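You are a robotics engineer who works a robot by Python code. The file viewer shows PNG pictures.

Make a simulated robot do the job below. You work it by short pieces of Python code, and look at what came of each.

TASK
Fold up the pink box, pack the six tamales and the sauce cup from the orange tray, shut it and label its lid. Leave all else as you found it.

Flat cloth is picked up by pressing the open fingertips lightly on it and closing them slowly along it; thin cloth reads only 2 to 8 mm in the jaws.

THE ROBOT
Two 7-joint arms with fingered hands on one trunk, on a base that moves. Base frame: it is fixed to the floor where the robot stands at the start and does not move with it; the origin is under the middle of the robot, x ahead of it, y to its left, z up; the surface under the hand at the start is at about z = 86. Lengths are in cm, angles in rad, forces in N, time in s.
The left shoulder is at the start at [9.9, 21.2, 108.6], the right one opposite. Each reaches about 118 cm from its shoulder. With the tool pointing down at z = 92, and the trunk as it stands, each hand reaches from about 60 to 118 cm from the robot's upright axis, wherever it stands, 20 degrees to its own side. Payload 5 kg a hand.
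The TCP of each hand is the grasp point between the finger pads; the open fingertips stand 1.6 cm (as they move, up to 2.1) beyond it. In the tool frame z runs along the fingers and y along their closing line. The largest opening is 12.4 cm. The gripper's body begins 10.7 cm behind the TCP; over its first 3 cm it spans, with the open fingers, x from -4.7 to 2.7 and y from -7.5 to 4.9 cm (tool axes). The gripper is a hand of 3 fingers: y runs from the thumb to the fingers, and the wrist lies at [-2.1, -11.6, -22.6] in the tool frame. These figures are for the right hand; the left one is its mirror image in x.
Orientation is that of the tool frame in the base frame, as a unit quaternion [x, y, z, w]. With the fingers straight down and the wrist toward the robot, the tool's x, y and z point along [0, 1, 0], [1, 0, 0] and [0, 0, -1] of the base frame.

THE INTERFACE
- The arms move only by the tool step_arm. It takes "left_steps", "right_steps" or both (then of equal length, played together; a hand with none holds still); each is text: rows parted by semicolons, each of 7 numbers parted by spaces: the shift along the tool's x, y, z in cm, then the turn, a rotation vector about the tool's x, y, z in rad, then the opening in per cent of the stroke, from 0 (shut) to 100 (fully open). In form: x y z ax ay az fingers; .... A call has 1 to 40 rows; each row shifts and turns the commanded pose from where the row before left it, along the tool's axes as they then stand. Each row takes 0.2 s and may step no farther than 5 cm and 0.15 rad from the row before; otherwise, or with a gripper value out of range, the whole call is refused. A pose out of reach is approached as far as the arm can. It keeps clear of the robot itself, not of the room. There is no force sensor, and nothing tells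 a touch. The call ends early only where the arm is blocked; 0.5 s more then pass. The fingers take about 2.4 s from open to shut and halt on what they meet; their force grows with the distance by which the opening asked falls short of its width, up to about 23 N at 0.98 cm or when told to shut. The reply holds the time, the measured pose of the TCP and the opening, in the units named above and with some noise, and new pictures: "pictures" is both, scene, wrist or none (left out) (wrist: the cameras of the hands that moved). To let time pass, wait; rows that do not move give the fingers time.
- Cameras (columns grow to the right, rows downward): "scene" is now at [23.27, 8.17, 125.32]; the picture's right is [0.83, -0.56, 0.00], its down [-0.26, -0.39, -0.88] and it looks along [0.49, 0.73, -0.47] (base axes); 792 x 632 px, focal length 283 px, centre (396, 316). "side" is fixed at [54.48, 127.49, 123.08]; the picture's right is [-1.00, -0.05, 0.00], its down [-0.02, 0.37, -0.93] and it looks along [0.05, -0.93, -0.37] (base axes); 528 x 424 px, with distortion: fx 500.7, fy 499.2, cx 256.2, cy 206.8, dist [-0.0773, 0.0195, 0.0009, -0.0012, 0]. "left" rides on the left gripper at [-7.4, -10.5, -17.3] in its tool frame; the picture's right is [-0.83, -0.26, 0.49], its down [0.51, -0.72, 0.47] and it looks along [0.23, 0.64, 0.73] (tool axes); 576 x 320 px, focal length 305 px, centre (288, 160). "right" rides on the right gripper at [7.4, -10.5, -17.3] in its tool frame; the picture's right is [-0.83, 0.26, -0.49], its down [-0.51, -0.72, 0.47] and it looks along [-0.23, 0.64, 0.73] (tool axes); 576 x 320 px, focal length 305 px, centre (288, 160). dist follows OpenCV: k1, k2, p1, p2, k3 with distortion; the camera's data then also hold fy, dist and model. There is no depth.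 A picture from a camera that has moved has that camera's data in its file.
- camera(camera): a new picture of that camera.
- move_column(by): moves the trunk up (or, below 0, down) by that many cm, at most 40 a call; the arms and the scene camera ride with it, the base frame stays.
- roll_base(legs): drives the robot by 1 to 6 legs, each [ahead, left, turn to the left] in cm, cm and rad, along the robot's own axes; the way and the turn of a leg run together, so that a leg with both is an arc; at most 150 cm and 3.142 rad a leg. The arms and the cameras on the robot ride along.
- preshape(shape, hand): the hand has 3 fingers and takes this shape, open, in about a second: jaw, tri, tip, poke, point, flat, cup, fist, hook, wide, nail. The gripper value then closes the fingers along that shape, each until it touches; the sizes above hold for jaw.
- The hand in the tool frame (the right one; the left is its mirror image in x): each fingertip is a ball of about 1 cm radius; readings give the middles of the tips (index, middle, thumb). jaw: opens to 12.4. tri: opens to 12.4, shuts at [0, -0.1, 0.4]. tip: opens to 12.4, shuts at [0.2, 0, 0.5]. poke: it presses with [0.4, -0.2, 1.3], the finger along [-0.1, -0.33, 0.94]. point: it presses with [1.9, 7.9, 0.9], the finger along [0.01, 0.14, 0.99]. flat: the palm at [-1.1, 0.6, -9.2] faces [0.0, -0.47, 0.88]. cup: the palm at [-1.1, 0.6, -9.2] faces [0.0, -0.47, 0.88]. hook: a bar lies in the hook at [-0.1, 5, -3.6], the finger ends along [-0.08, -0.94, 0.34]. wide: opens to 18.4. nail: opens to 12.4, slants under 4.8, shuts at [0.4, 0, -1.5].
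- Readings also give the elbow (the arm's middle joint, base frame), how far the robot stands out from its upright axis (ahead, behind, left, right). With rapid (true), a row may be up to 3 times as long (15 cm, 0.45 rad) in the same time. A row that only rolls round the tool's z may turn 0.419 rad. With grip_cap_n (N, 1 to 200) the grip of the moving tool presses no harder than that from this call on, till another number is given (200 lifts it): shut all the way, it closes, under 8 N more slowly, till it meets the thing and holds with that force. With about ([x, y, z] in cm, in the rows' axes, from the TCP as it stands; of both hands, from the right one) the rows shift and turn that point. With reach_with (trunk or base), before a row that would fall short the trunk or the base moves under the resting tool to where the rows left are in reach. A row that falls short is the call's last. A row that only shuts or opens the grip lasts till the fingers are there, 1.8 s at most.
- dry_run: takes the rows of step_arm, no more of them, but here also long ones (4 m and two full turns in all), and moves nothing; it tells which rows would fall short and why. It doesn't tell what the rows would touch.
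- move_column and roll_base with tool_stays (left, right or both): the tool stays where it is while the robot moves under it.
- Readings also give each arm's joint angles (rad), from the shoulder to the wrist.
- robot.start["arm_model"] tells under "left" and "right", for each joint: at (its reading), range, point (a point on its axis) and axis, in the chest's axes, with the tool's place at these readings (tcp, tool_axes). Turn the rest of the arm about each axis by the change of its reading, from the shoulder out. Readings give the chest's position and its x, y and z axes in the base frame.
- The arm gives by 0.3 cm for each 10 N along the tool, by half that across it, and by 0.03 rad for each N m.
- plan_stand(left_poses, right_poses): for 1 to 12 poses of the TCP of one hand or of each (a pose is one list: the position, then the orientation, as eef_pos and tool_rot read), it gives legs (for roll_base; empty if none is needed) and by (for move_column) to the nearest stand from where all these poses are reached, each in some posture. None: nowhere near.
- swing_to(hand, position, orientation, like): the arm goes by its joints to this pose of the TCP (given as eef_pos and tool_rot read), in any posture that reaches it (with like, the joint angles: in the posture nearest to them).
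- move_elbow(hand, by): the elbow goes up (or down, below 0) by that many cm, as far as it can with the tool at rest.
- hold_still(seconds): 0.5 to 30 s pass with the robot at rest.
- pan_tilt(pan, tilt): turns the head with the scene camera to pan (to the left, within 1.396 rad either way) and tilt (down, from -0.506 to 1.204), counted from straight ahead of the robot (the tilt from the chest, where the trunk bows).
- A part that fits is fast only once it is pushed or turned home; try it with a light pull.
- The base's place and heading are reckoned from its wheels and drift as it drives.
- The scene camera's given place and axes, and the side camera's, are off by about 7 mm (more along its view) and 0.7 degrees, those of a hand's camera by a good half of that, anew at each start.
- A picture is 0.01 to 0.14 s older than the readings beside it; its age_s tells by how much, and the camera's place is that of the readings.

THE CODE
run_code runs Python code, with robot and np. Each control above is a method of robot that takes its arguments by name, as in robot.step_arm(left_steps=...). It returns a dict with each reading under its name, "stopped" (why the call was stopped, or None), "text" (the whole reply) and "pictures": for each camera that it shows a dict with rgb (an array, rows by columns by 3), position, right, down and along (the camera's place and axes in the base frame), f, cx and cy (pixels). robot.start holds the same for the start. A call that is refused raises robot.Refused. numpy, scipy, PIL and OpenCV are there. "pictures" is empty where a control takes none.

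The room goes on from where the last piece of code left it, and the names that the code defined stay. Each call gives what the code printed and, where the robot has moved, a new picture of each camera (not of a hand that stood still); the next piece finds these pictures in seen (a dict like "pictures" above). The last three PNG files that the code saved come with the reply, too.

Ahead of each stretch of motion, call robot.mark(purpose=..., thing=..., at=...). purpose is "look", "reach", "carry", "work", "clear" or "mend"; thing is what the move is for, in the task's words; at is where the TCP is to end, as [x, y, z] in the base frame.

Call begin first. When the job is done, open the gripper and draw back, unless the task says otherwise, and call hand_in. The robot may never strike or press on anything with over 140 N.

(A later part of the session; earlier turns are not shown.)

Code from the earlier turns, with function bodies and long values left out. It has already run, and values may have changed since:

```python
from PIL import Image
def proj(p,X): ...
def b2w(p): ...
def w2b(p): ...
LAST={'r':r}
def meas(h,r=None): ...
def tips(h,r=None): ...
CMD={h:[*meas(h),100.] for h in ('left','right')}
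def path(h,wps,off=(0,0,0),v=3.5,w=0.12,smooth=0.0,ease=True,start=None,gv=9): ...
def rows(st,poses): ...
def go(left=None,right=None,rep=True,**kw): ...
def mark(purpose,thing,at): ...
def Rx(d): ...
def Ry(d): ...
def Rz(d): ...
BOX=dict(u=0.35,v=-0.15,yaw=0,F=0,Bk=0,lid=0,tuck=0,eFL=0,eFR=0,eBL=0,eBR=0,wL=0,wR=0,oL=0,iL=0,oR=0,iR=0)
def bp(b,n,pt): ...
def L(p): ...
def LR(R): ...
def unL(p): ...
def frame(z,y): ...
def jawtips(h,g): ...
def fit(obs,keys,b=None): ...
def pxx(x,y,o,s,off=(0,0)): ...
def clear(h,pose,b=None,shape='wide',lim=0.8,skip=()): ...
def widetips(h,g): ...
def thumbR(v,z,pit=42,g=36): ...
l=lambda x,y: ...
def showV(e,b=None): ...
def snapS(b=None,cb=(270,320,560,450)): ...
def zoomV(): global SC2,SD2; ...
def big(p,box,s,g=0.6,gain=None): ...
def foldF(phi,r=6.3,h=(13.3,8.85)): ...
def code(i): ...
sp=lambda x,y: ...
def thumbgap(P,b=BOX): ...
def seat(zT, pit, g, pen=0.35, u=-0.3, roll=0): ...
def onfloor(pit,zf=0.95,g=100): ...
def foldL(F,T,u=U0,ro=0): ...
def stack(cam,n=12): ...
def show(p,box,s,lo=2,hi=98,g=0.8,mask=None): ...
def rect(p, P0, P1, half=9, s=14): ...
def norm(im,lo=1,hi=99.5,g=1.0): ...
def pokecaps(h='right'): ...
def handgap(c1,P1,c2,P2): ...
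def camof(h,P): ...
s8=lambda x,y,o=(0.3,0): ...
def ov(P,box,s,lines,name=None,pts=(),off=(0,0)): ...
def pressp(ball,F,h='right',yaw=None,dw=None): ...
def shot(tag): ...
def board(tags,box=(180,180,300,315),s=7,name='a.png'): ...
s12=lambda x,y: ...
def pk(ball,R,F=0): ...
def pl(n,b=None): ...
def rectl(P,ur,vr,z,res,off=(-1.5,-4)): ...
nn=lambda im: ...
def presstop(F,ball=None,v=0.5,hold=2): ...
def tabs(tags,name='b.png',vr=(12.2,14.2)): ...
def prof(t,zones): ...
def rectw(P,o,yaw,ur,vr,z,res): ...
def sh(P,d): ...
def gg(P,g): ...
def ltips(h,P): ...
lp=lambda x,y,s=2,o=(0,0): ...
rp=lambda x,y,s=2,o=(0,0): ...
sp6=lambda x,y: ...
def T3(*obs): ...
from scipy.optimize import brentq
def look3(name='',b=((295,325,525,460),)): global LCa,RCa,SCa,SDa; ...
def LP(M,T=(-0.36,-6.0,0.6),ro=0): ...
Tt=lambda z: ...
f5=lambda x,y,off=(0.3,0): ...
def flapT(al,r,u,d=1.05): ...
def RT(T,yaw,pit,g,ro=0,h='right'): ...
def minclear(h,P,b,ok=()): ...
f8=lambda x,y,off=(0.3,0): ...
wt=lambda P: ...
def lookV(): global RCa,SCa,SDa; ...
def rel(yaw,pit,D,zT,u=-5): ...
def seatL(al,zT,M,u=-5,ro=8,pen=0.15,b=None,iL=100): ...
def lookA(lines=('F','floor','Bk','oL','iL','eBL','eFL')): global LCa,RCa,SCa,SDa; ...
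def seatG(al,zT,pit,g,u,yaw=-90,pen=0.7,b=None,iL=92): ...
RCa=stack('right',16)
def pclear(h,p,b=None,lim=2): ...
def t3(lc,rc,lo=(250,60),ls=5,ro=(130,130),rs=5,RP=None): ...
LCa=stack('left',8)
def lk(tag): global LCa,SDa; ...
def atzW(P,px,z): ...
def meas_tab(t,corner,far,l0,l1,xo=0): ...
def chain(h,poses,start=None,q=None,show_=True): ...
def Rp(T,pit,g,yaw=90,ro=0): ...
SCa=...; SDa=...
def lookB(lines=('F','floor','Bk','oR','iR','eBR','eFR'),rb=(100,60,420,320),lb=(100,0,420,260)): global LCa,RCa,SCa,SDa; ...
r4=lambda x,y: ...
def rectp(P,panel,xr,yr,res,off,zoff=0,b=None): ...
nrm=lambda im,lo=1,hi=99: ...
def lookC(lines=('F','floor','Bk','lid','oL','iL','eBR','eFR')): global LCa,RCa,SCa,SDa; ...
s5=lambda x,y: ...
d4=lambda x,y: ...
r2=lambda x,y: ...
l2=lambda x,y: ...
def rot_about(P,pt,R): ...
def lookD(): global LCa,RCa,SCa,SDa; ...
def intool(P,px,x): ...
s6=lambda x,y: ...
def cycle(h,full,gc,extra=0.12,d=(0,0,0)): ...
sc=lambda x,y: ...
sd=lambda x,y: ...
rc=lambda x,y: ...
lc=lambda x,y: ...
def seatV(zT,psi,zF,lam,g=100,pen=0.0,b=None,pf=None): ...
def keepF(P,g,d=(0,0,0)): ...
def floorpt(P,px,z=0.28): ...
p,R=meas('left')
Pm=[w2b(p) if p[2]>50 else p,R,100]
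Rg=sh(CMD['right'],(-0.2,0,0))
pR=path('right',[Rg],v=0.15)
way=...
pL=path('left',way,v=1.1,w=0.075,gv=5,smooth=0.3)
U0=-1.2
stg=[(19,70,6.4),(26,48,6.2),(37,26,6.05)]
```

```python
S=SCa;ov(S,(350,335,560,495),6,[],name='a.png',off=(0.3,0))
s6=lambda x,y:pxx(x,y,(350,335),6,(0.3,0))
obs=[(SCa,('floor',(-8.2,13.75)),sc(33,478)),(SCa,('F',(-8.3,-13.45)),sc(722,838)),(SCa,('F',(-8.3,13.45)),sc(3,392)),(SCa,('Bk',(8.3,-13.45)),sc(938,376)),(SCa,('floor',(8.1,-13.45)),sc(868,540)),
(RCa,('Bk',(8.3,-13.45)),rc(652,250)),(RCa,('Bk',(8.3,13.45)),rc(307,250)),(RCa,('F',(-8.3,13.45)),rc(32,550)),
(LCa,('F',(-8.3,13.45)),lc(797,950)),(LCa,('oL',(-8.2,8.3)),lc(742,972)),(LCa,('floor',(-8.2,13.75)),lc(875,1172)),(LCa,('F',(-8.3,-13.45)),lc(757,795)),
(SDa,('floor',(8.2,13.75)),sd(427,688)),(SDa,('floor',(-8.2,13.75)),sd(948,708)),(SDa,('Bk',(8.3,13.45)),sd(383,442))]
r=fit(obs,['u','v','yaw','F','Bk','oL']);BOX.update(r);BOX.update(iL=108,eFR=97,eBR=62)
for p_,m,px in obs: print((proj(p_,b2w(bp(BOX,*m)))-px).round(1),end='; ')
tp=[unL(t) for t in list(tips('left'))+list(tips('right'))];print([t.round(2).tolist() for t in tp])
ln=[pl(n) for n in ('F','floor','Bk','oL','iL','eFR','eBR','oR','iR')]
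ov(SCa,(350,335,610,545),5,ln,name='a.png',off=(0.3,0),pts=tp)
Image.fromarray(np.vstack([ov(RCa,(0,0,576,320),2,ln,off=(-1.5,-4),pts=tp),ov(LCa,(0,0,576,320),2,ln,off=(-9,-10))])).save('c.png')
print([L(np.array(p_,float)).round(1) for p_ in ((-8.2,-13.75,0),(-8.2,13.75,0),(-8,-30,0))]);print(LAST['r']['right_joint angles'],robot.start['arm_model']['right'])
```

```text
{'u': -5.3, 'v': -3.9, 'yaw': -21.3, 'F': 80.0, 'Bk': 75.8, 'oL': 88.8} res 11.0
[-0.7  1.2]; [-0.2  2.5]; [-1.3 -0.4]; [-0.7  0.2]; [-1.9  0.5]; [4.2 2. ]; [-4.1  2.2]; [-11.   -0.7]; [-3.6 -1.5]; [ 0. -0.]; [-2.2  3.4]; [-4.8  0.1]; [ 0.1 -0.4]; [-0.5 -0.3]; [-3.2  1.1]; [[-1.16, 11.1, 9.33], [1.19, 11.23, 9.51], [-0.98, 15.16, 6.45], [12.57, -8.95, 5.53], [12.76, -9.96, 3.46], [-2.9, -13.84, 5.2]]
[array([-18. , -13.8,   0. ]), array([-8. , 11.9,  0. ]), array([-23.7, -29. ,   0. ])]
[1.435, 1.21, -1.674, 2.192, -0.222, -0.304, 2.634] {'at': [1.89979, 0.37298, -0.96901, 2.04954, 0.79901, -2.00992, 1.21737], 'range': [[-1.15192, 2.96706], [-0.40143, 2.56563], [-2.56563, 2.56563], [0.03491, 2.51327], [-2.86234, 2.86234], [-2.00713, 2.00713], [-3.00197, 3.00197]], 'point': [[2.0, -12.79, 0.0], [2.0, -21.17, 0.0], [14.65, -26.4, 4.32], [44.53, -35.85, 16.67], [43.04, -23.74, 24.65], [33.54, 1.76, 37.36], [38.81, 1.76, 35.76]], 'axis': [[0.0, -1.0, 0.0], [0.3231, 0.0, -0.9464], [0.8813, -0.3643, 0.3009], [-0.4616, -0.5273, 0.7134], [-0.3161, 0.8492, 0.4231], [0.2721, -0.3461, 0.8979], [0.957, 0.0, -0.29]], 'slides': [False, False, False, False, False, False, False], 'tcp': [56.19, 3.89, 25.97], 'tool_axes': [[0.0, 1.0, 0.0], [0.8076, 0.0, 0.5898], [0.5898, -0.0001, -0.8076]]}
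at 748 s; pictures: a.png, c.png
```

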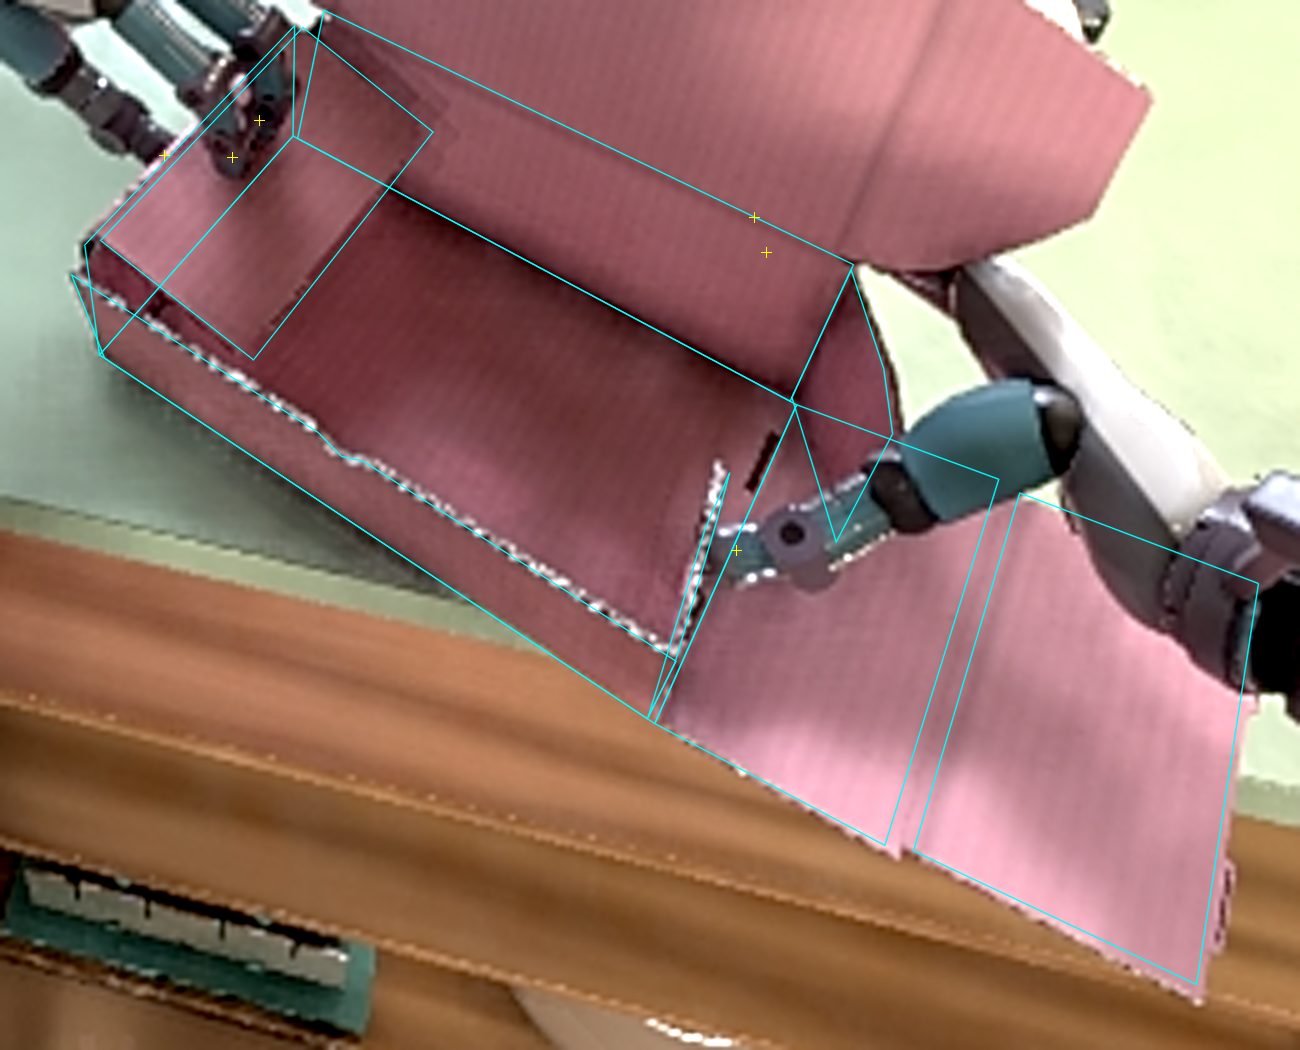

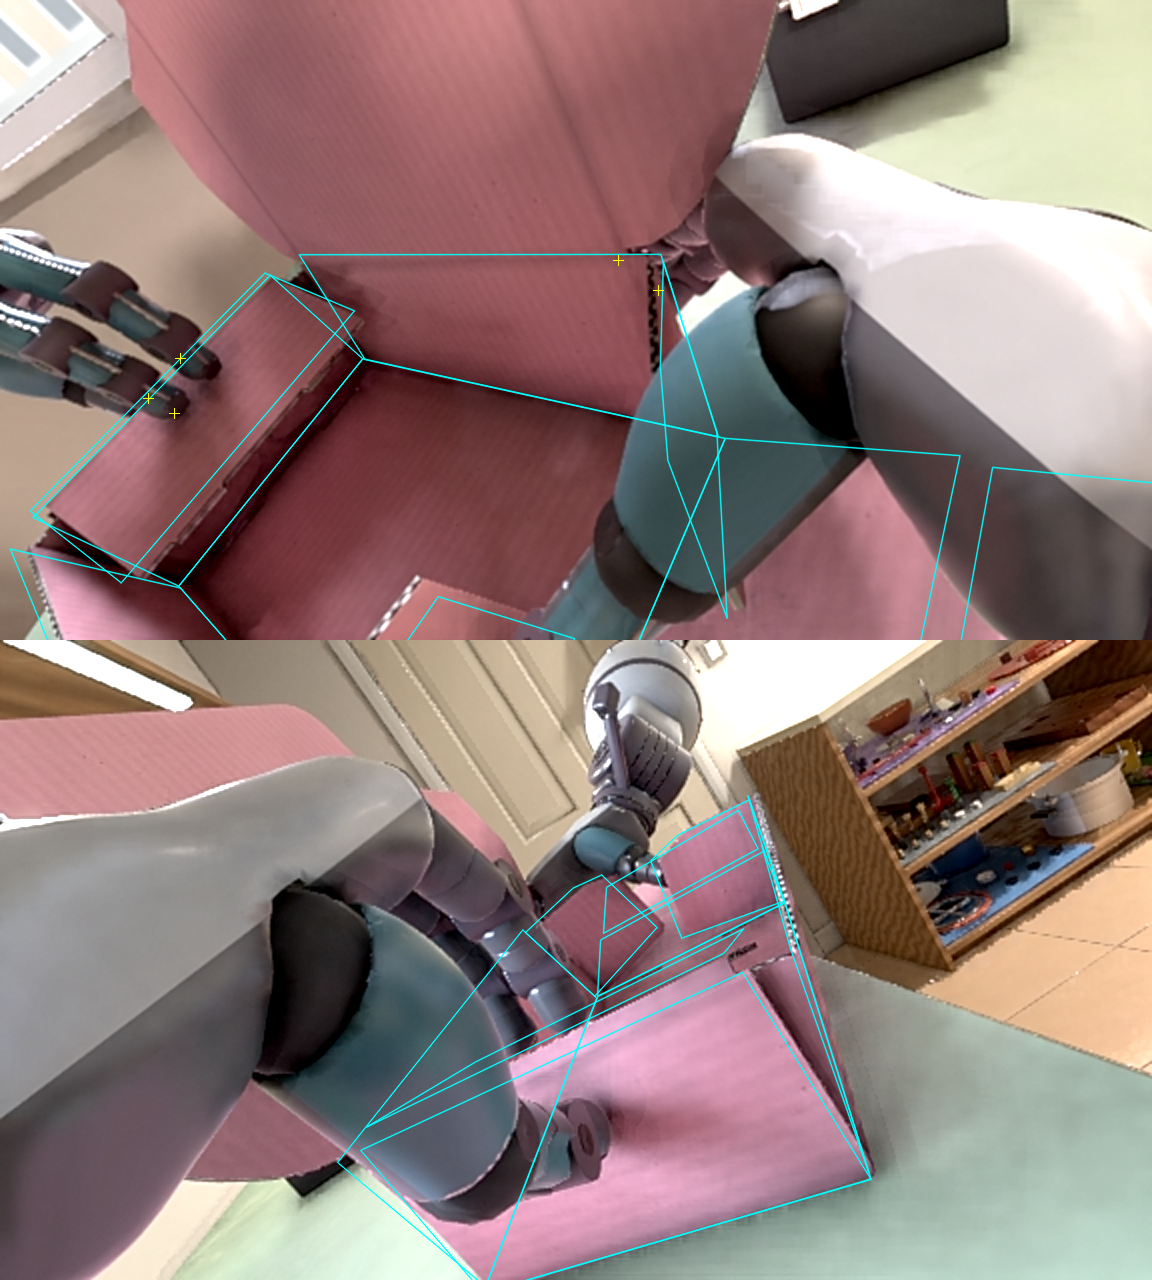

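```python
c0=tips('left')[2].copy();tR=tips('right')[2].copy();DY=17.0;dC=np.array([0.3,0,0.])
pl0,Rl0,gl=CMD['left'];pr0,Rr0,gr=CMD['right']
wl=[];wr=[]
for s in np.linspace(0,1,7)[1:]:
    Q=Rz(DY*s);wl.append([c0+Q@(pl0-c0)+dC*s,Q@Rl0,gl]);wr.append([pr0+(c0+Q@(tR-c0)*(1-0.01*min(1,3*s))-tR)+dC*s,Rr0,gr])
pR=path('right',wr,v=1.1);n=len(pR)
pL=path('left',wl,v=10,w=np.radians(DY)/(n-2.001));print(n,len(pL))
b1=dict(BOX);q=c0+Rz(DY)@(np.array([BOX['u'],BOX['v'],0])-c0)+dC;b1.update(u=q[0],v=q[1],yaw=BOX['yaw']+DY);print(b1['u'],b1['v'],clear('right',pR[-1],b1,lim=0.8))
t=robot.dry_run(left_steps=rows(CMD['left'],pL))['text'];t2=robot.dry_run(right_steps=rows(CMD['right'],pR))['text'];print(t[:60],t2[:60])
if 'every row' in t and 'every row' in t2:
    mark('mend','pink box, back onto the counter',pR[-1][0]);go(left=pL,right=pR);BOX.update(b1);lookD()
```

```text
11 11
-0.5883083080944698 -4.639058028968575 {'th2-eFR': -0.72}
every row is in reach
left fingertips at the last pose, as n every row is in reach
right fingertips at the last pose, as 
left tcp [-0.43  8.65  8.05] err [ 0.02 -0.14  0.06] rot err [ 0.01 -0.05  0.  ] w 3.04 elbow [-40.  51.  15.] q [ 0.84  0.88 -0.55  1.79  2.12 -1.02 -1.23]
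   tips [[-1.09, 6.33, 9.1], [1.28, 6.45, 9.2], [-0.55, 10.37, 6.36]]
right tcp [  3.5  -18.4    4.77] err [ 0.06 -0.24  0.02] rot err [ 0.25 -0.13 -0.07] w 14.69 elbow [-36. -69.  33.] q [ 1.55  1.13 -1.71  1.99 -0.07 -0.17  2.56]
   tips [[11.64, -18.96, 5.45], [11.67, -20.1, 3.43], [-4.85, -18.07, 5.06]]
L [[-1.32, 10.9, 9.1], [1.03, 11.2, 9.2], [-1.1, 14.97, 6.36]] R [[13.27, -13.36, 5.45], [13.39, -14.5, 3.43], [-3.24, -13.71, 5.06]] 3.04 14.69
[[-0.88, 2.42, 0.51], [1.49, 2.57, 0.5], [0.05, -2.4, 0.31]] [[0.82, 8.14, -0.29], [-1.49, 8.32, -0.23], [-0.11, -8.35, -0.41]]
at 751 s; pictures: scene, right, left, side, a.png, b.png, c.png
```

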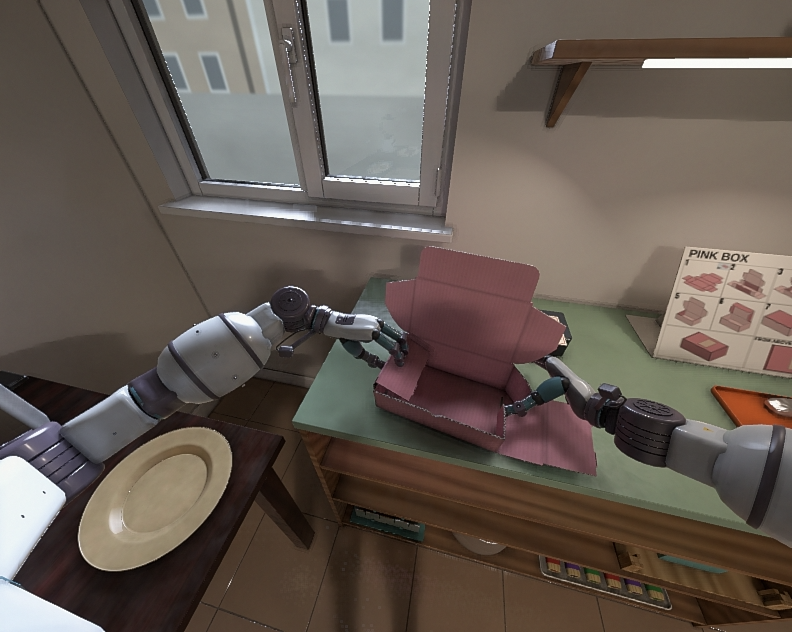

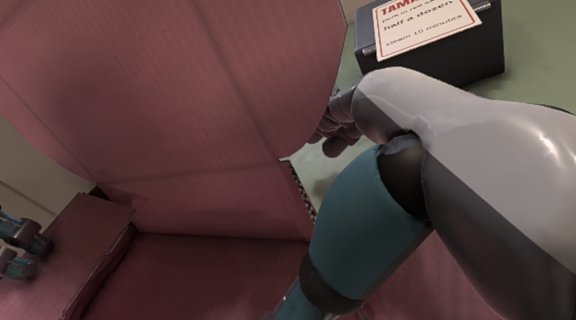

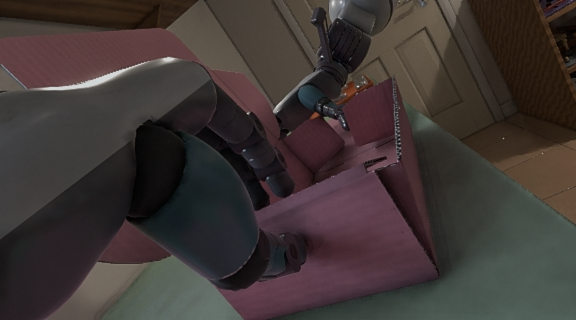

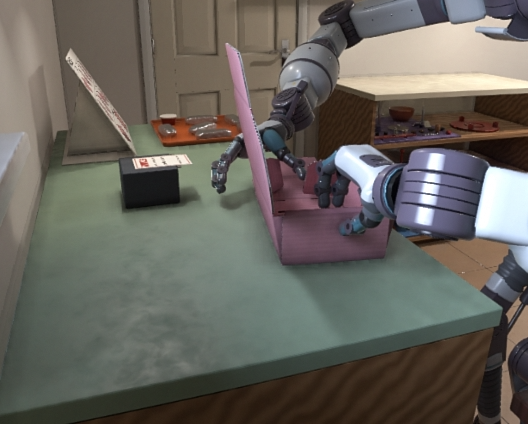

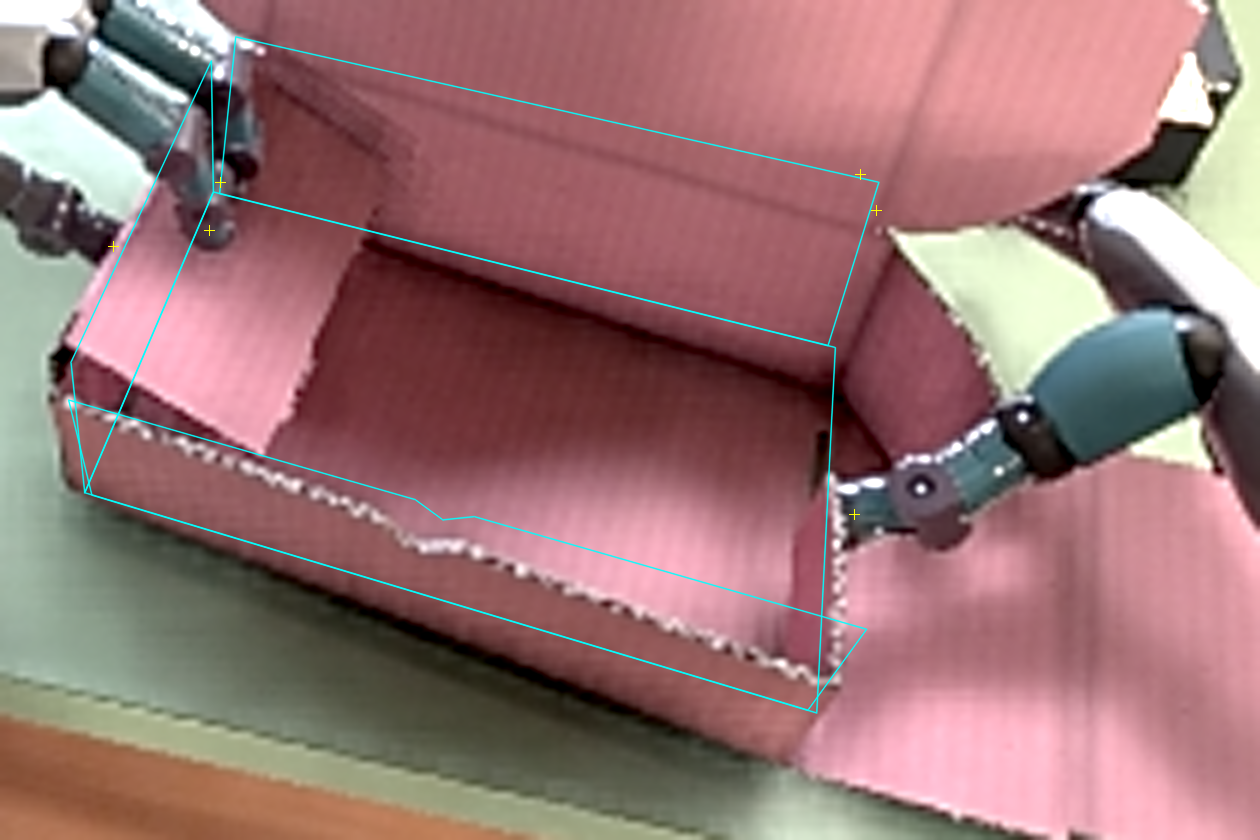

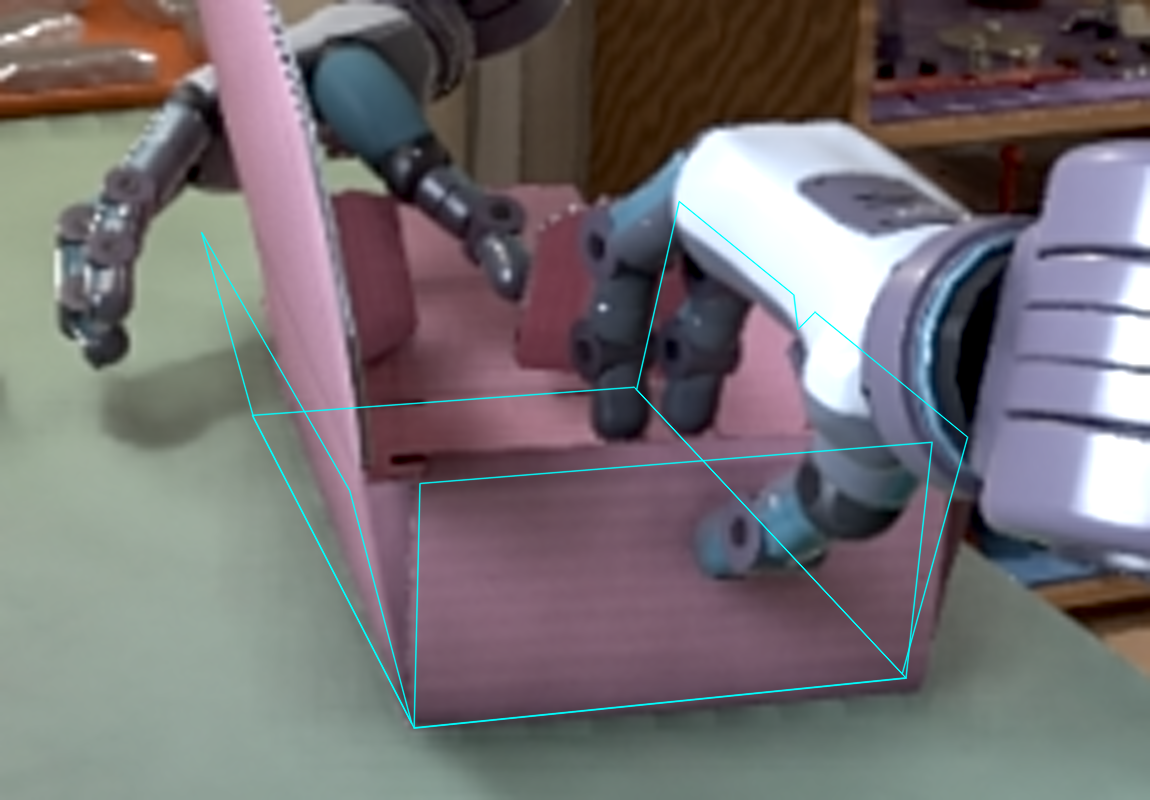

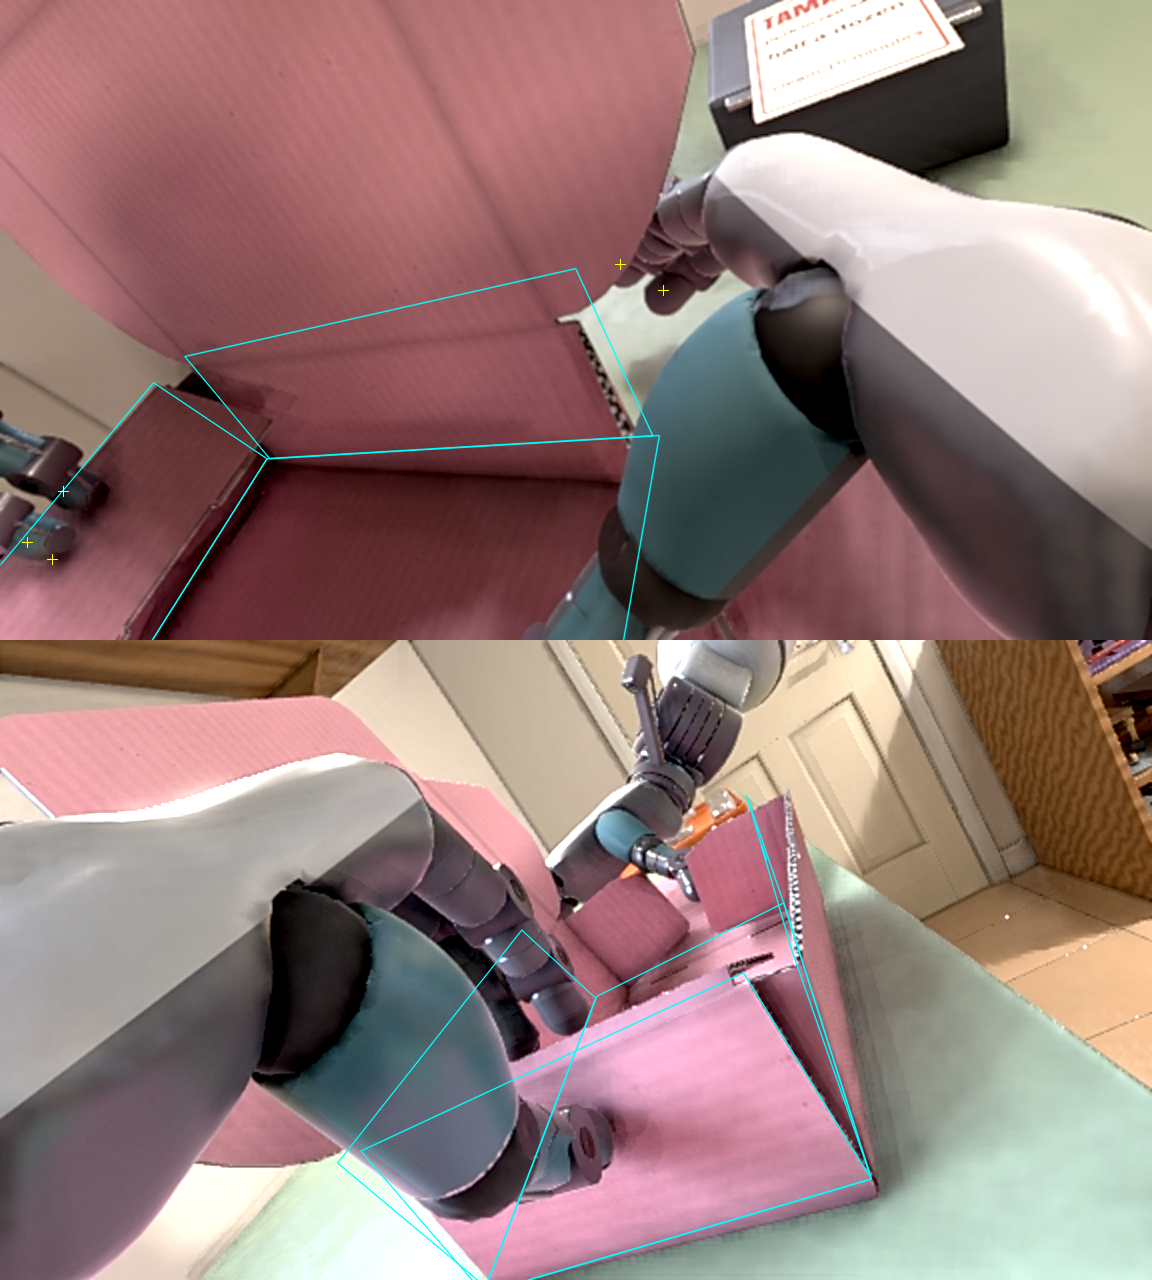

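```python
obs=[(SCa,('floor',(-8.2,13.75)),sc(72,490)),(SCa,('F',(-8.3,-13.45)),sc(838,682)),(SCa,('F',(-8.3,13.45)),sc(52,398)),(SCa,('Bk',(8.3,-13.45)),sc(893,232)),(SCa,('floor',(8.1,-13.45)),sc(840,390)),(SCa,('floor',(-8.2,-13.7)),sc(797,768)),
(RCa,('Bk',(8.3,-13.45)),rc(577,321)),(RCa,('Bk',(8.3,13.45)),rc(192,368)),
(LCa,('F',(-8.3,13.45)),lc(800,960)),(LCa,('oL',(-8.2,8.3)),lc(747,982)),(LCa,('floor',(-8.2,13.75)),lc(877,1195)),(LCa,('F',(-8.3,-13.45)),lc(788,794)),
(SDa,('floor',(8.2,13.75)),sd(413,727)),(SDa,('floor',(-8.2,13.75)),sd(920,690)),(SDa,('Bk',(8.3,13.45)),sd(365,482))]
r=fit(obs,['u','v','yaw','F','Bk','oL']);BOX.update(r);BOX.update(iL=108,eFR=97,eBR=62)
tp=[unL(t) for t in list(tips('left'))+list(tips('right'))];print([t.round(2).tolist() for t in tp])
def vt5(Tp,psi,zF,lam,g):
    R0=frame((0,np.sin(np.radians(lam)),-np.cos(np.radians(lam))),(1,0,0));T=widetips('right',g)
    def mk(t):
        R=Rz(psi)@Ry(t)@R0;return np.array(Tp,float)-R@T[2],R
    t=brentq(lambda t:(mk(t)[0]+mk(t)[1]@T[:2].mean(0))[2]-zF,-35,35);p,R=mk(t)
    return [L(p),LR(R),g]
bu=dict(BOX,F=90,Bk=90,eFR=78,eBR=64,lid=0)
for lam in (50,59):
 for zF in (4.2,5.2):
  for vT,psi in ((-12.2,-4),(-12.2,0),(-11.5,-4)):
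    g_=brentq(lambda g:np.mean([t[0] for t in wt(vt5((-8.75,vT,9.36),psi,zF,lam,g))[:2]])-9.3,60,100)
    V=vt5((-8.75,vT,9.36),psi,zF,lam,g_);print(lam,zF,vT,psi,round(g_),wt(V)[:2],clear('right',V,bu,lim=0.5))
```

```text
{'u': -1.8, 'v': -4.5, 'yaw': -9.0, 'F': 79.6, 'Bk': 78.3, 'oL': 88.8} res 7.9
[[-1.0, 10.81, 9.1], [1.33, 11.31, 9.2], [-1.1, 14.89, 6.36], [15.55, -12.16, 5.45], [15.76, -13.28, 3.43], [-0.88, -13.87, 5.06]]
50 4.2 -12.2 -4 92 [[9.58, -12.88, 5.11], [9.02, -14.42, 3.29]] {'f0-wR': 0.36, 'f0-Bk': 0.24, 'f0-eBR': 0.48, 'f1-Bk': 0.18, 'f1-eBR': 0.13, 'th2-F': -0.0}
50 4.2 -12.2 0 92 [[9.53, -11.6, 5.11], [9.07, -13.18, 3.29]] {'f0-wR': -0.43, 'f0-Bk': 0.19, 'f1-Bk': -0.27, 'f1-eBR': -0.1, 'th2-F': -0.0}
50 4.2 -11.5 -4 92 [[9.58, -12.18, 5.11], [9.02, -13.72, 3.29]] {'f0-wR': -0.07, 'f0-Bk': 0.24, 'f1-Bk': -0.27, 'f1-eBR': -0.23, 'th2-F': -0.0}
50 5.2 -12.2 -4 91 [[9.54, -12.87, 6.12], [9.06, -14.43, 4.28]] {'f0-wR': -0.28, 'f0-Bk': 0.2, 'f0-eBR': 0.43, 'f1-Bk': 0.21, 'f1-eBR': 0.17, 'th2-F': -0.0}
50 5.2 -12.2 0 90 [[9.48, -11.6, 6.12], [9.12, -13.18, 4.28]] {'f0-wR': -1.08, 'f0-Bk': 0.14, 'f1-Bk': -0.22, 'f1-eBR': -0.06, 'th2-F': -0.0}
50 5.2 -11.5 -4 91 [[9.54, -12.17, 6.12], [9.06, -13.73, 4.28]] {'f0-wR': -0.72, 'f0-Bk': 0.2, 'f1-Bk': -0.23, 'f1-eBR': -0.18, 'th2-F': -0.0}
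59 4.2 -12.2 -4 92 [[9.6, -12.99, 5.22], [9.0, -14.21, 3.18]] {'f0-Bk': 0.26, 'f0-eBR': 0.45, 'f1-Bk': 0.01, 'f1-eBR': -0.02, 'th1-F': 0.43, 'th2-F': -0.01, 'th2-eFR': 0.49}
59 4.2 -12.2 0 92 [[9.56, -11.7, 5.22], [9.04, -12.97, 3.18]] {'f0-Bk': 0.22, 'f1-Bk': -0.3, 'f1-eBR': -0.06, 'th1-F': 0.47, 'th2-F': -0.01}
59 4.2 -11.5 -4 92 [[9.6, -12.29, 5.22], [9.0, -13.51, 3.18]] {'f0-Bk': 0.26, 'f1-Bk': -0.34, 'f1-eBR': -0.26, 'th1-F': 0.4, 'th2-F': -0.01}
59 5.2 -12.2 -4 91 [[9.55, -12.98, 6.23], [9.05, -14.22, 4.17]] {'f0-Bk': 0.21, 'f0-eBR': 0.39, 'f1-Bk': 0.05, 'f1-eBR': 0.02, 'th2-F': -0.0}
59 5.2 -12.2 0 90 [[9.5, -11.7, 6.23], [9.1, -12.97, 4.17]] {'f0-wR': -0.06, 'f0-Bk': 0.16, 'f1-Bk': -0.24, 'f1-eBR': -0.02, 'th2-F': -0.0}
59 5.2 -11.5 -4 91 [[9.55, -12.28, 6.23], [9.05, -13.52, 4.17]] {'f0-wR': 0.26, 'f0-Bk': 0.21, 'f1-Bk': -0.28, 'f1-eBR': -0.21, 'th1-F': 0.47, 'th2-F': -0.0}
at 751 s; pictures: none, as the robot has not moved
```

```python
U0=-1.3
way=[seatG(88,6.35,27,50,U0,-90,pen=0.25,iL=106),seatG(87,6.4,18,75,U0,-90,pen=0.25,iL=106),seatG(86,6.5,9,100,U0,-90,pen=0.3,iL=106),seatG(84,6.7,-8,100,U0,-90,pen=0.3,iL=106),seatG(82,7.0,-21.5,100,U0,-90,pen=0.4,iL=106)]
way.append(sh(rot_about(way[-1],(U0,15.2,8.3),Rx(5.6)),(0,0,-0.2)))
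print([ltips('left',w_)[1:] for w_ in way])
pL=path('left',way,v=1.7,w=0.1,gv=7.5,smooth=0.3);print(len(pL),[minclear('left',q,dict(BOX,oL=86,iL=106),ok=('th',))[0] for q in pL])
mark('mend','floor of the pink box',way[-1][0])
go(left=pL)
BOX.update(oL=82,iL=104)
lookD()
```

```text
[[[0.2, 7.6, 10.0], [-1.3, 15.0, 6.3]], [[0.3, 4.3, 9.8], [-1.3, 15.1, 6.4]], [[0.3, 1.3, 8.7], [-1.3, 15.6, 6.5]], [[0.3, 2.2, 4.6], [-1.3, 16.5, 6.7]], [[0.3, 3.7, 1.6], [-1.3, 17.1, 7.0]], [[0.3, 4.4, 0.3], [-1.3, 17.2, 7.0]]]
19 [-0.31, 0.05, 0.54, 0.98, 1.24, 1.41, 1.53, 1.76, 2.11, 2.64, 3.26, 3.27, 3.08, 3.15, 2.73, 1.53, 0.35, -0.52, -0.95]
left tcp [-1.29  5.69  4.92] err [ 0.14 -0.46  0.87] rot err [-1.63  0.03 -0.03] w 11.65 elbow [-23.  43.  23.] q [ 1.41  0.68 -1.13  1.89  1.3  -1.59 -0.64]
   tips [[-3.15, -0.28, 1.52], [-0.74, -0.73, 1.45], [-0.39, 12.19, 7.86]]
L [[-1.99, 3.96, 1.52], [0.46, 3.9, 1.45], [-1.23, 16.71, 7.86]] R [[15.44, -12.25, 5.4], [15.66, -13.37, 3.38], [-1.02, -13.82, 5.36]] 11.65 14.8
[[-0.91, 7.05, 0.4], [1.54, 7.14, 0.45], [-0.13, -7.18, 0.17]] [[0.82, 8.14, -0.29], [-1.49, 8.32, -0.23], [0.25, -8.39, -0.49]]
at 756 s; pictures: scene, left, side, a.png, b.png, c.png
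```

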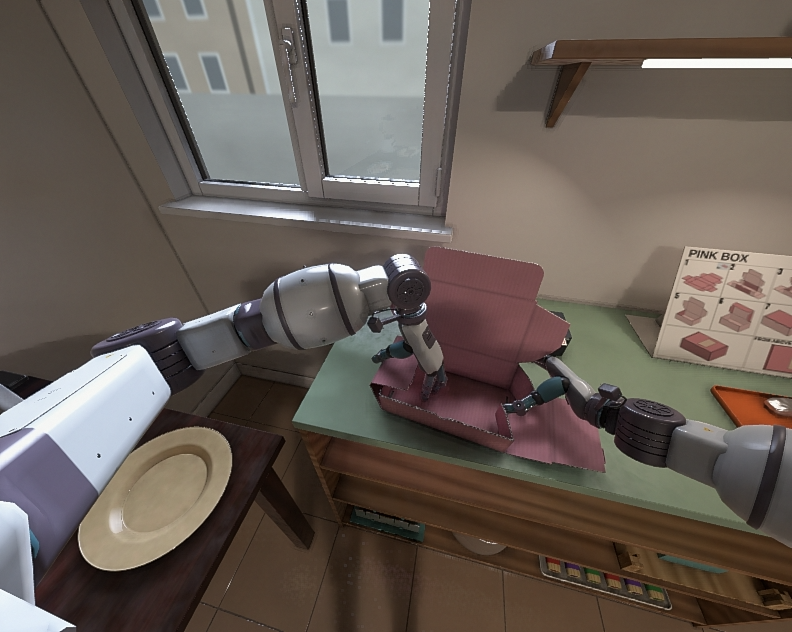

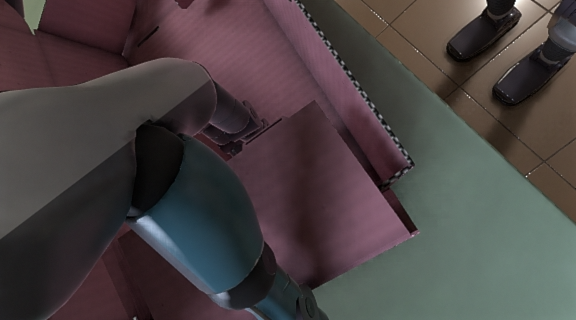

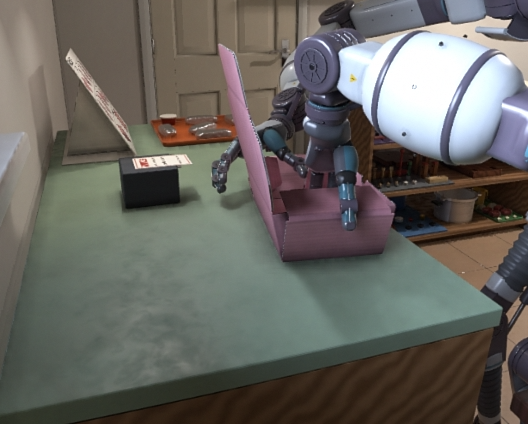

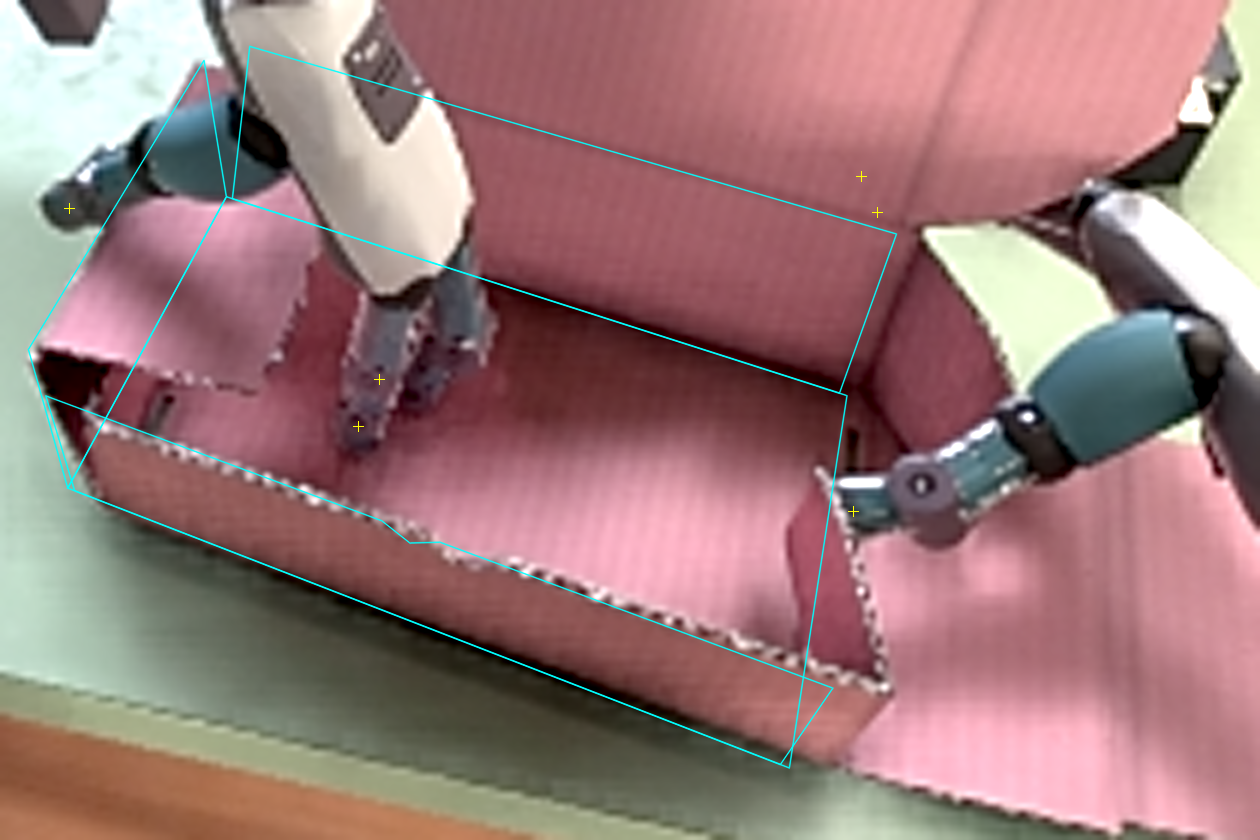

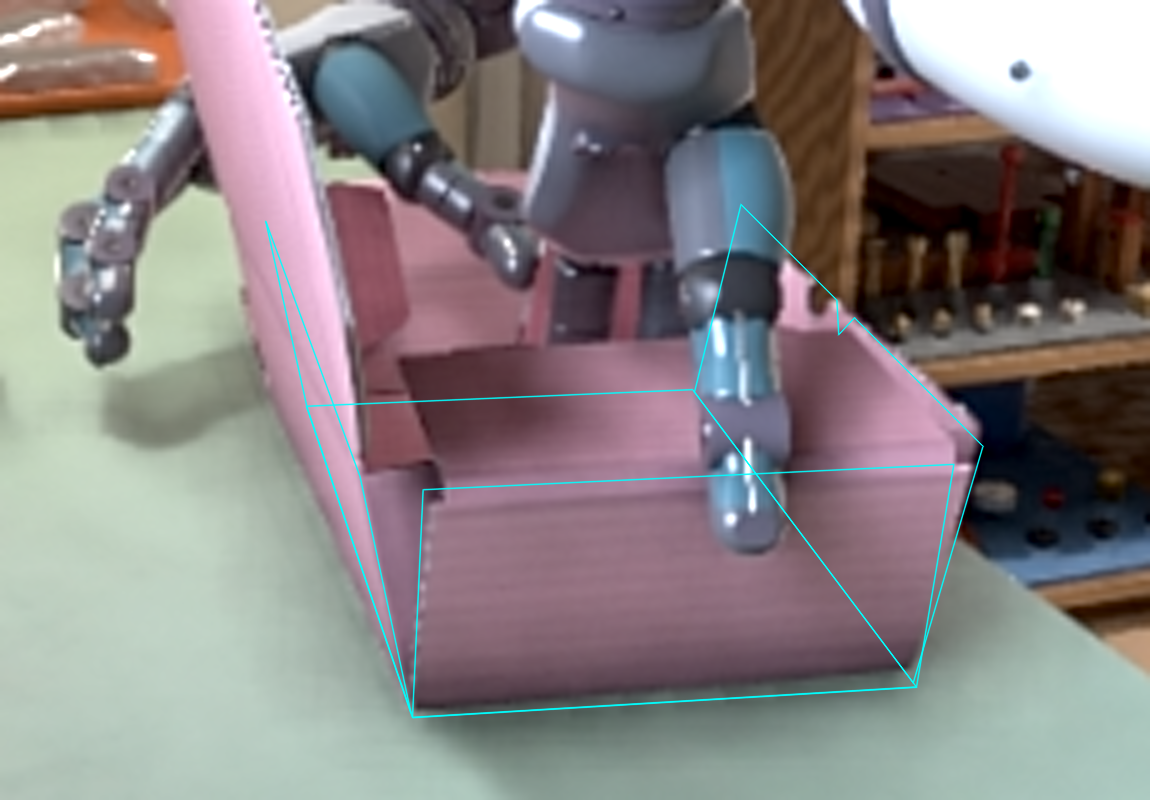

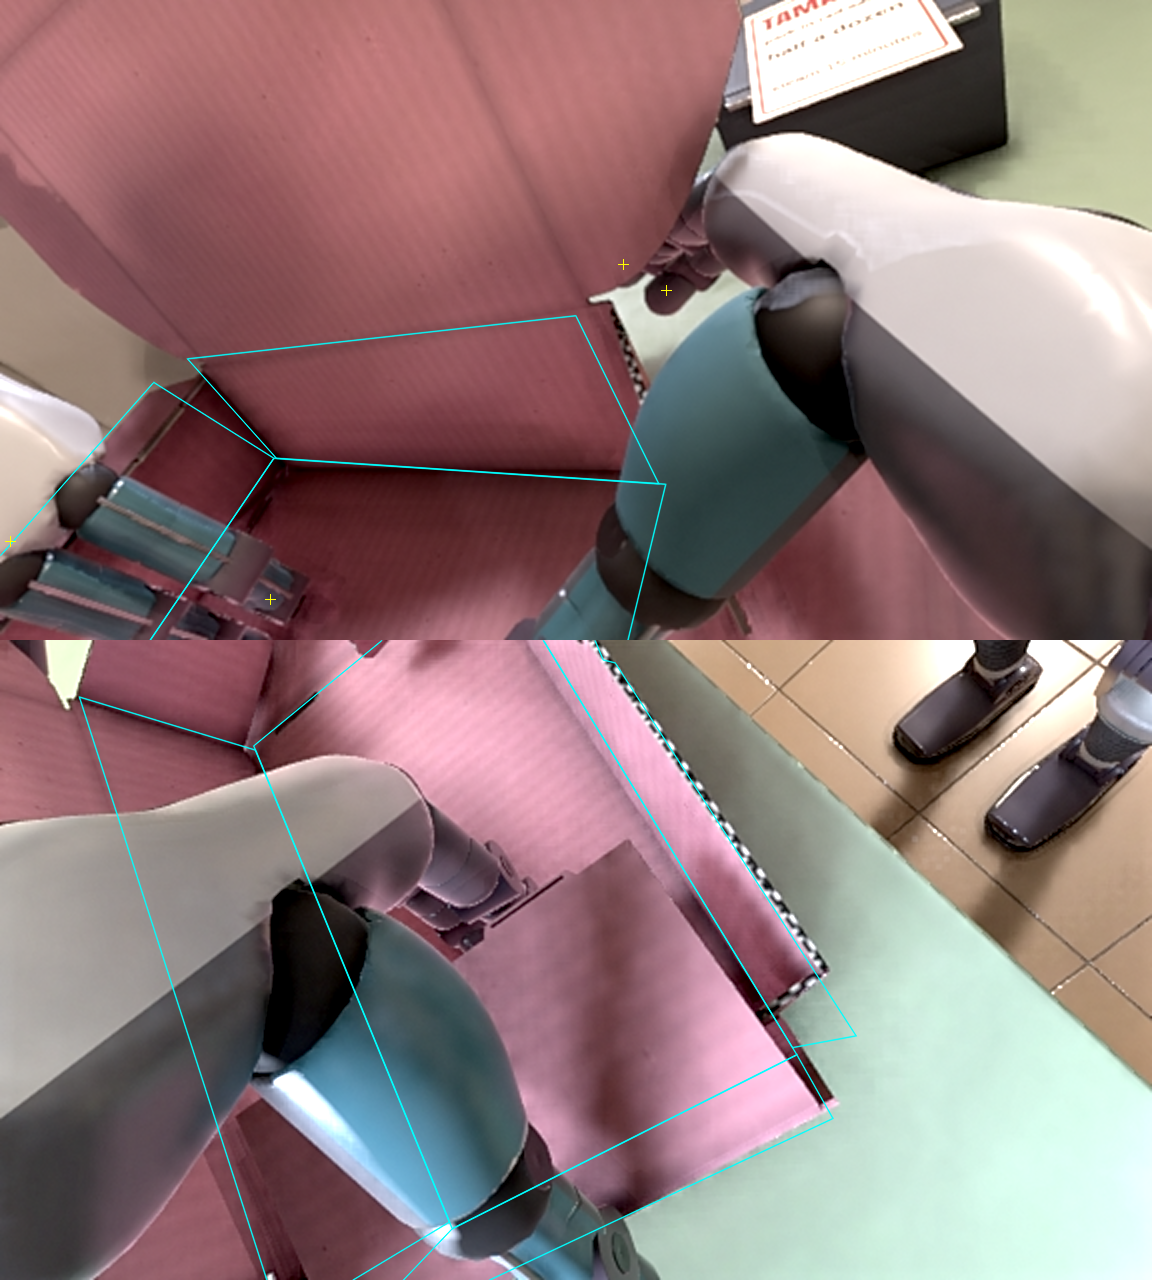

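```python
obs=[(SCa,('floor',(-8.2,13.75)),sc(100,500)),(SCa,('F',(-8.3,-13.45)),sc(889,688)),(SCa,('F',(-8.3,13.45)),sc(82,415)),(SCa,('Bk',(8.3,-13.45)),sc(922,229)),(SCa,('floor',(8.1,-13.45)),sc(866,384)),(SCa,('floor',(-8.2,-13.7)),sc(840,764)),(SCa,('oL',(-8.2,8.3)),sc(33,358)),
(RCa,('Bk',(8.3,-13.45)),rc(611,302)),(RCa,('Bk',(8.3,13.45)),rc(205,365)),
(LCa,('F',(-8.3,13.45)),lc(826,972)),(LCa,('oL',(-8.2,8.3)),lc(838,1104)),(LCa,('Bk',(8.3,-13.45)),lc(78,695)),
(SDa,('floor',(8.2,13.75)),sd(415,707)),(SDa,('floor',(-8.2,13.75)),sd(912,668)),(SDa,('Bk',(8.3,13.45)),sd(365,473)),(SDa,('oL',(8.2,8.3)),sd(428,505)),(SDa,('F',(-8.3,13.45)),sd(982,430))]
r=fit(obs,['u','v','yaw','F','Bk','oL']);BOX.update(r);BOX.update(iL=100,eFR=110,eBR=62)
tp=[unL(t) for t in list(tips('left'))+list(tips('right'))];print([t.round(2).tolist() for t in tp])
print('cmd',wt(CMD['right']))
ln=[pl(n) for n in ('F','floor','Bk','oL','iL','eFR','eBR','wR')]
ov(SCa,(365,325,575,465),6,ln,name='a.png',off=(0.3,0),pts=tp)
# way: off the ear and up, fingers pull the back wall, thumb over and onto the top edge
VT=-11.6
T1=vt5((-4.0,-16.6,8.0),0,4.8,59,90)
T2=vt5((-9.0,-13.2,10.6),0,4.8,59,98)
T3=vt5((-10.15,VT,10.3),0,4.8,59,98)
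T4=vt5((-10.25,VT,8.9),0,4.6,59,98)
for T,b in ((T1,dict(BOX,eFR=85)),(T2,dict(BOX,eFR=82)),(T3,dict(BOX,eFR=82,Bk=89)),(T4,dict(BOX,eFR=82,Bk=89))): print(wt(T),clear('right',T,b,lim=0.7))
pR=path('right',[T1,T2,T3,T4],v=1.1,w=0.05,smooth=0.3);print(len(pR))
for q in pR: print(round(q[2]),wt(q)[::2],clear('right',q,dict(BOX,eFR=82),lim=0.15))
print(robot.dry_run(right_steps=rows(CMD['right'],pR))['text'][:100])
```

```text
{'u': -1.9, 'v': -5.8, 'yaw': -7.6, 'F': 79.7, 'Bk': 76.8, 'oL': 72.5} res 6.5
[[-1.95, 5.33, 1.52], [0.5, 5.2, 1.45], [-0.85, 18.05, 7.86], [15.06, -11.34, 5.4], [15.24, -12.46, 3.38], [-1.44, -12.47, 5.36]]
cmd [[15.2, -10.79, 5.35], [15.23, -12.06, 3.25], [-1.41, -12.01, 5.02]]
[[14.34, -16.1, 5.84], [14.04, -17.37, 3.76], [-4.0, -16.6, 8.0]] {}
[[10.35, -12.7, 5.82], [9.79, -13.97, 3.78], [-9.0, -13.2, 10.6]] {'f0-Bk': -0.34, 'f0-eBR': -0.11, 'f1-Bk': -0.22, 'f1-eBR': -0.23}
[[9.27, -11.1, 5.82], [8.75, -12.37, 3.78], [-10.15, -11.6, 10.3]] {'f0-wR': -0.23, 'f0-Bk': -0.17, 'f0-eBR': 0.39, 'f1-Bk': -0.65, 'f1-eBR': -0.24}
[[9.41, -11.1, 5.64], [9.02, -12.37, 3.56], [-10.25, -11.6, 8.9]] {'f0-wR': -0.02, 'f0-Bk': -0.03, 'f0-eBR': 0.44, 'f1-Bk': -0.38, 'f1-eBR': -0.0, 'th1-F': 0.22, 'th1-eFR': 0.14, 'th2-F': -0.3, 'th2-eFR': 0.34}
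16
81 [[15.14, -11.18, 5.4], [-1.6, -12.35, 5.23]] {'th0-eBR': -0.14, 'th1-eFR': -0.16, 'th2-eFR': 0.01}
82 [[15.02, -11.95, 5.48], [-2.0, -13.02, 5.65]] {'th1-eFR': -0.45, 'th2-eFR': -0.6}
84 [[14.85, -13.06, 5.59], [-2.55, -13.99, 6.27]] {'th1-eFR': -0.19, 'th2-eFR': -1.0}
86 [[14.67, -14.17, 5.69], [-3.09, -14.95, 6.89]] {'th2-eFR': -0.52}
88 [[14.48, -15.28, 5.78], [-3.62, -15.9, 7.53]] {}
90 [[14.15, -15.9, 5.84], [-4.24, -16.39, 8.11]] {}
92 [[13.52, -15.39, 5.85], [-5.06, -15.89, 8.53]] {}
93 [[12.87, -14.84, 5.85], [-5.89, -15.33, 8.95]] {}
94 [[12.21, -14.28, 5.85], [-6.71, -14.78, 9.38]] {}
96 [[11.56, -13.72, 5.84], [-7.52, -14.22, 9.8]] {}
97 [[10.9, -13.17, 5.83], [-8.33, -13.66, 10.23]] {}
98 [[10.27, -12.56, 5.8], [-9.08, -13.06, 10.56]] {'f0-Bk': -0.41, 'f0-eBR': -0.15, 'f1-Bk': -0.36, 'f1-eBR': -0.36}
98 [[9.69, -11.72, 5.82], [-9.71, -12.22, 10.42]] {'f0-Bk': -0.98, 'f0-eBR': -0.64, 'f0-wR': 0.15, 'f1-Bk': -1.0, 'f1-eBR': -0.84}
98 [[9.32, -11.13, 5.76], [-10.15, -11.63, 9.99]] {'f0-wR': -0.05, 'f0-Bk': -1.1, 'f0-eBR': -1.02, 'f1-Bk': -1.0, 'f1-eBR': -1.0}
98 [[9.38, -11.1, 5.68], [-10.23, -11.6, 9.27]] {'f0-wR': -0.01, 'f0-Bk': -1.1, 'f0-eBR': -1.02, 'f1-Bk': -1.0, 'f1-eBR': -0.92, 'th2-F': 0.05}
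98 [[9.41, -11.1, 5.64], [-10.25, -11.6, 8.9]] {'f0-wR': 0.03, 'f0-Bk': -1.1, 'f0-eBR': -1.01, 'f1-Bk': -1.0, 'f1-eBR': -0.86, 'th1-eFR': 0.14, 'th2-F': -0.3}
every row is in reach
right fingertips at the last pose, as now bent (base frame): [[58.9, 33.2, 91.
at 758 s; pictures: scene, side, a.png
```

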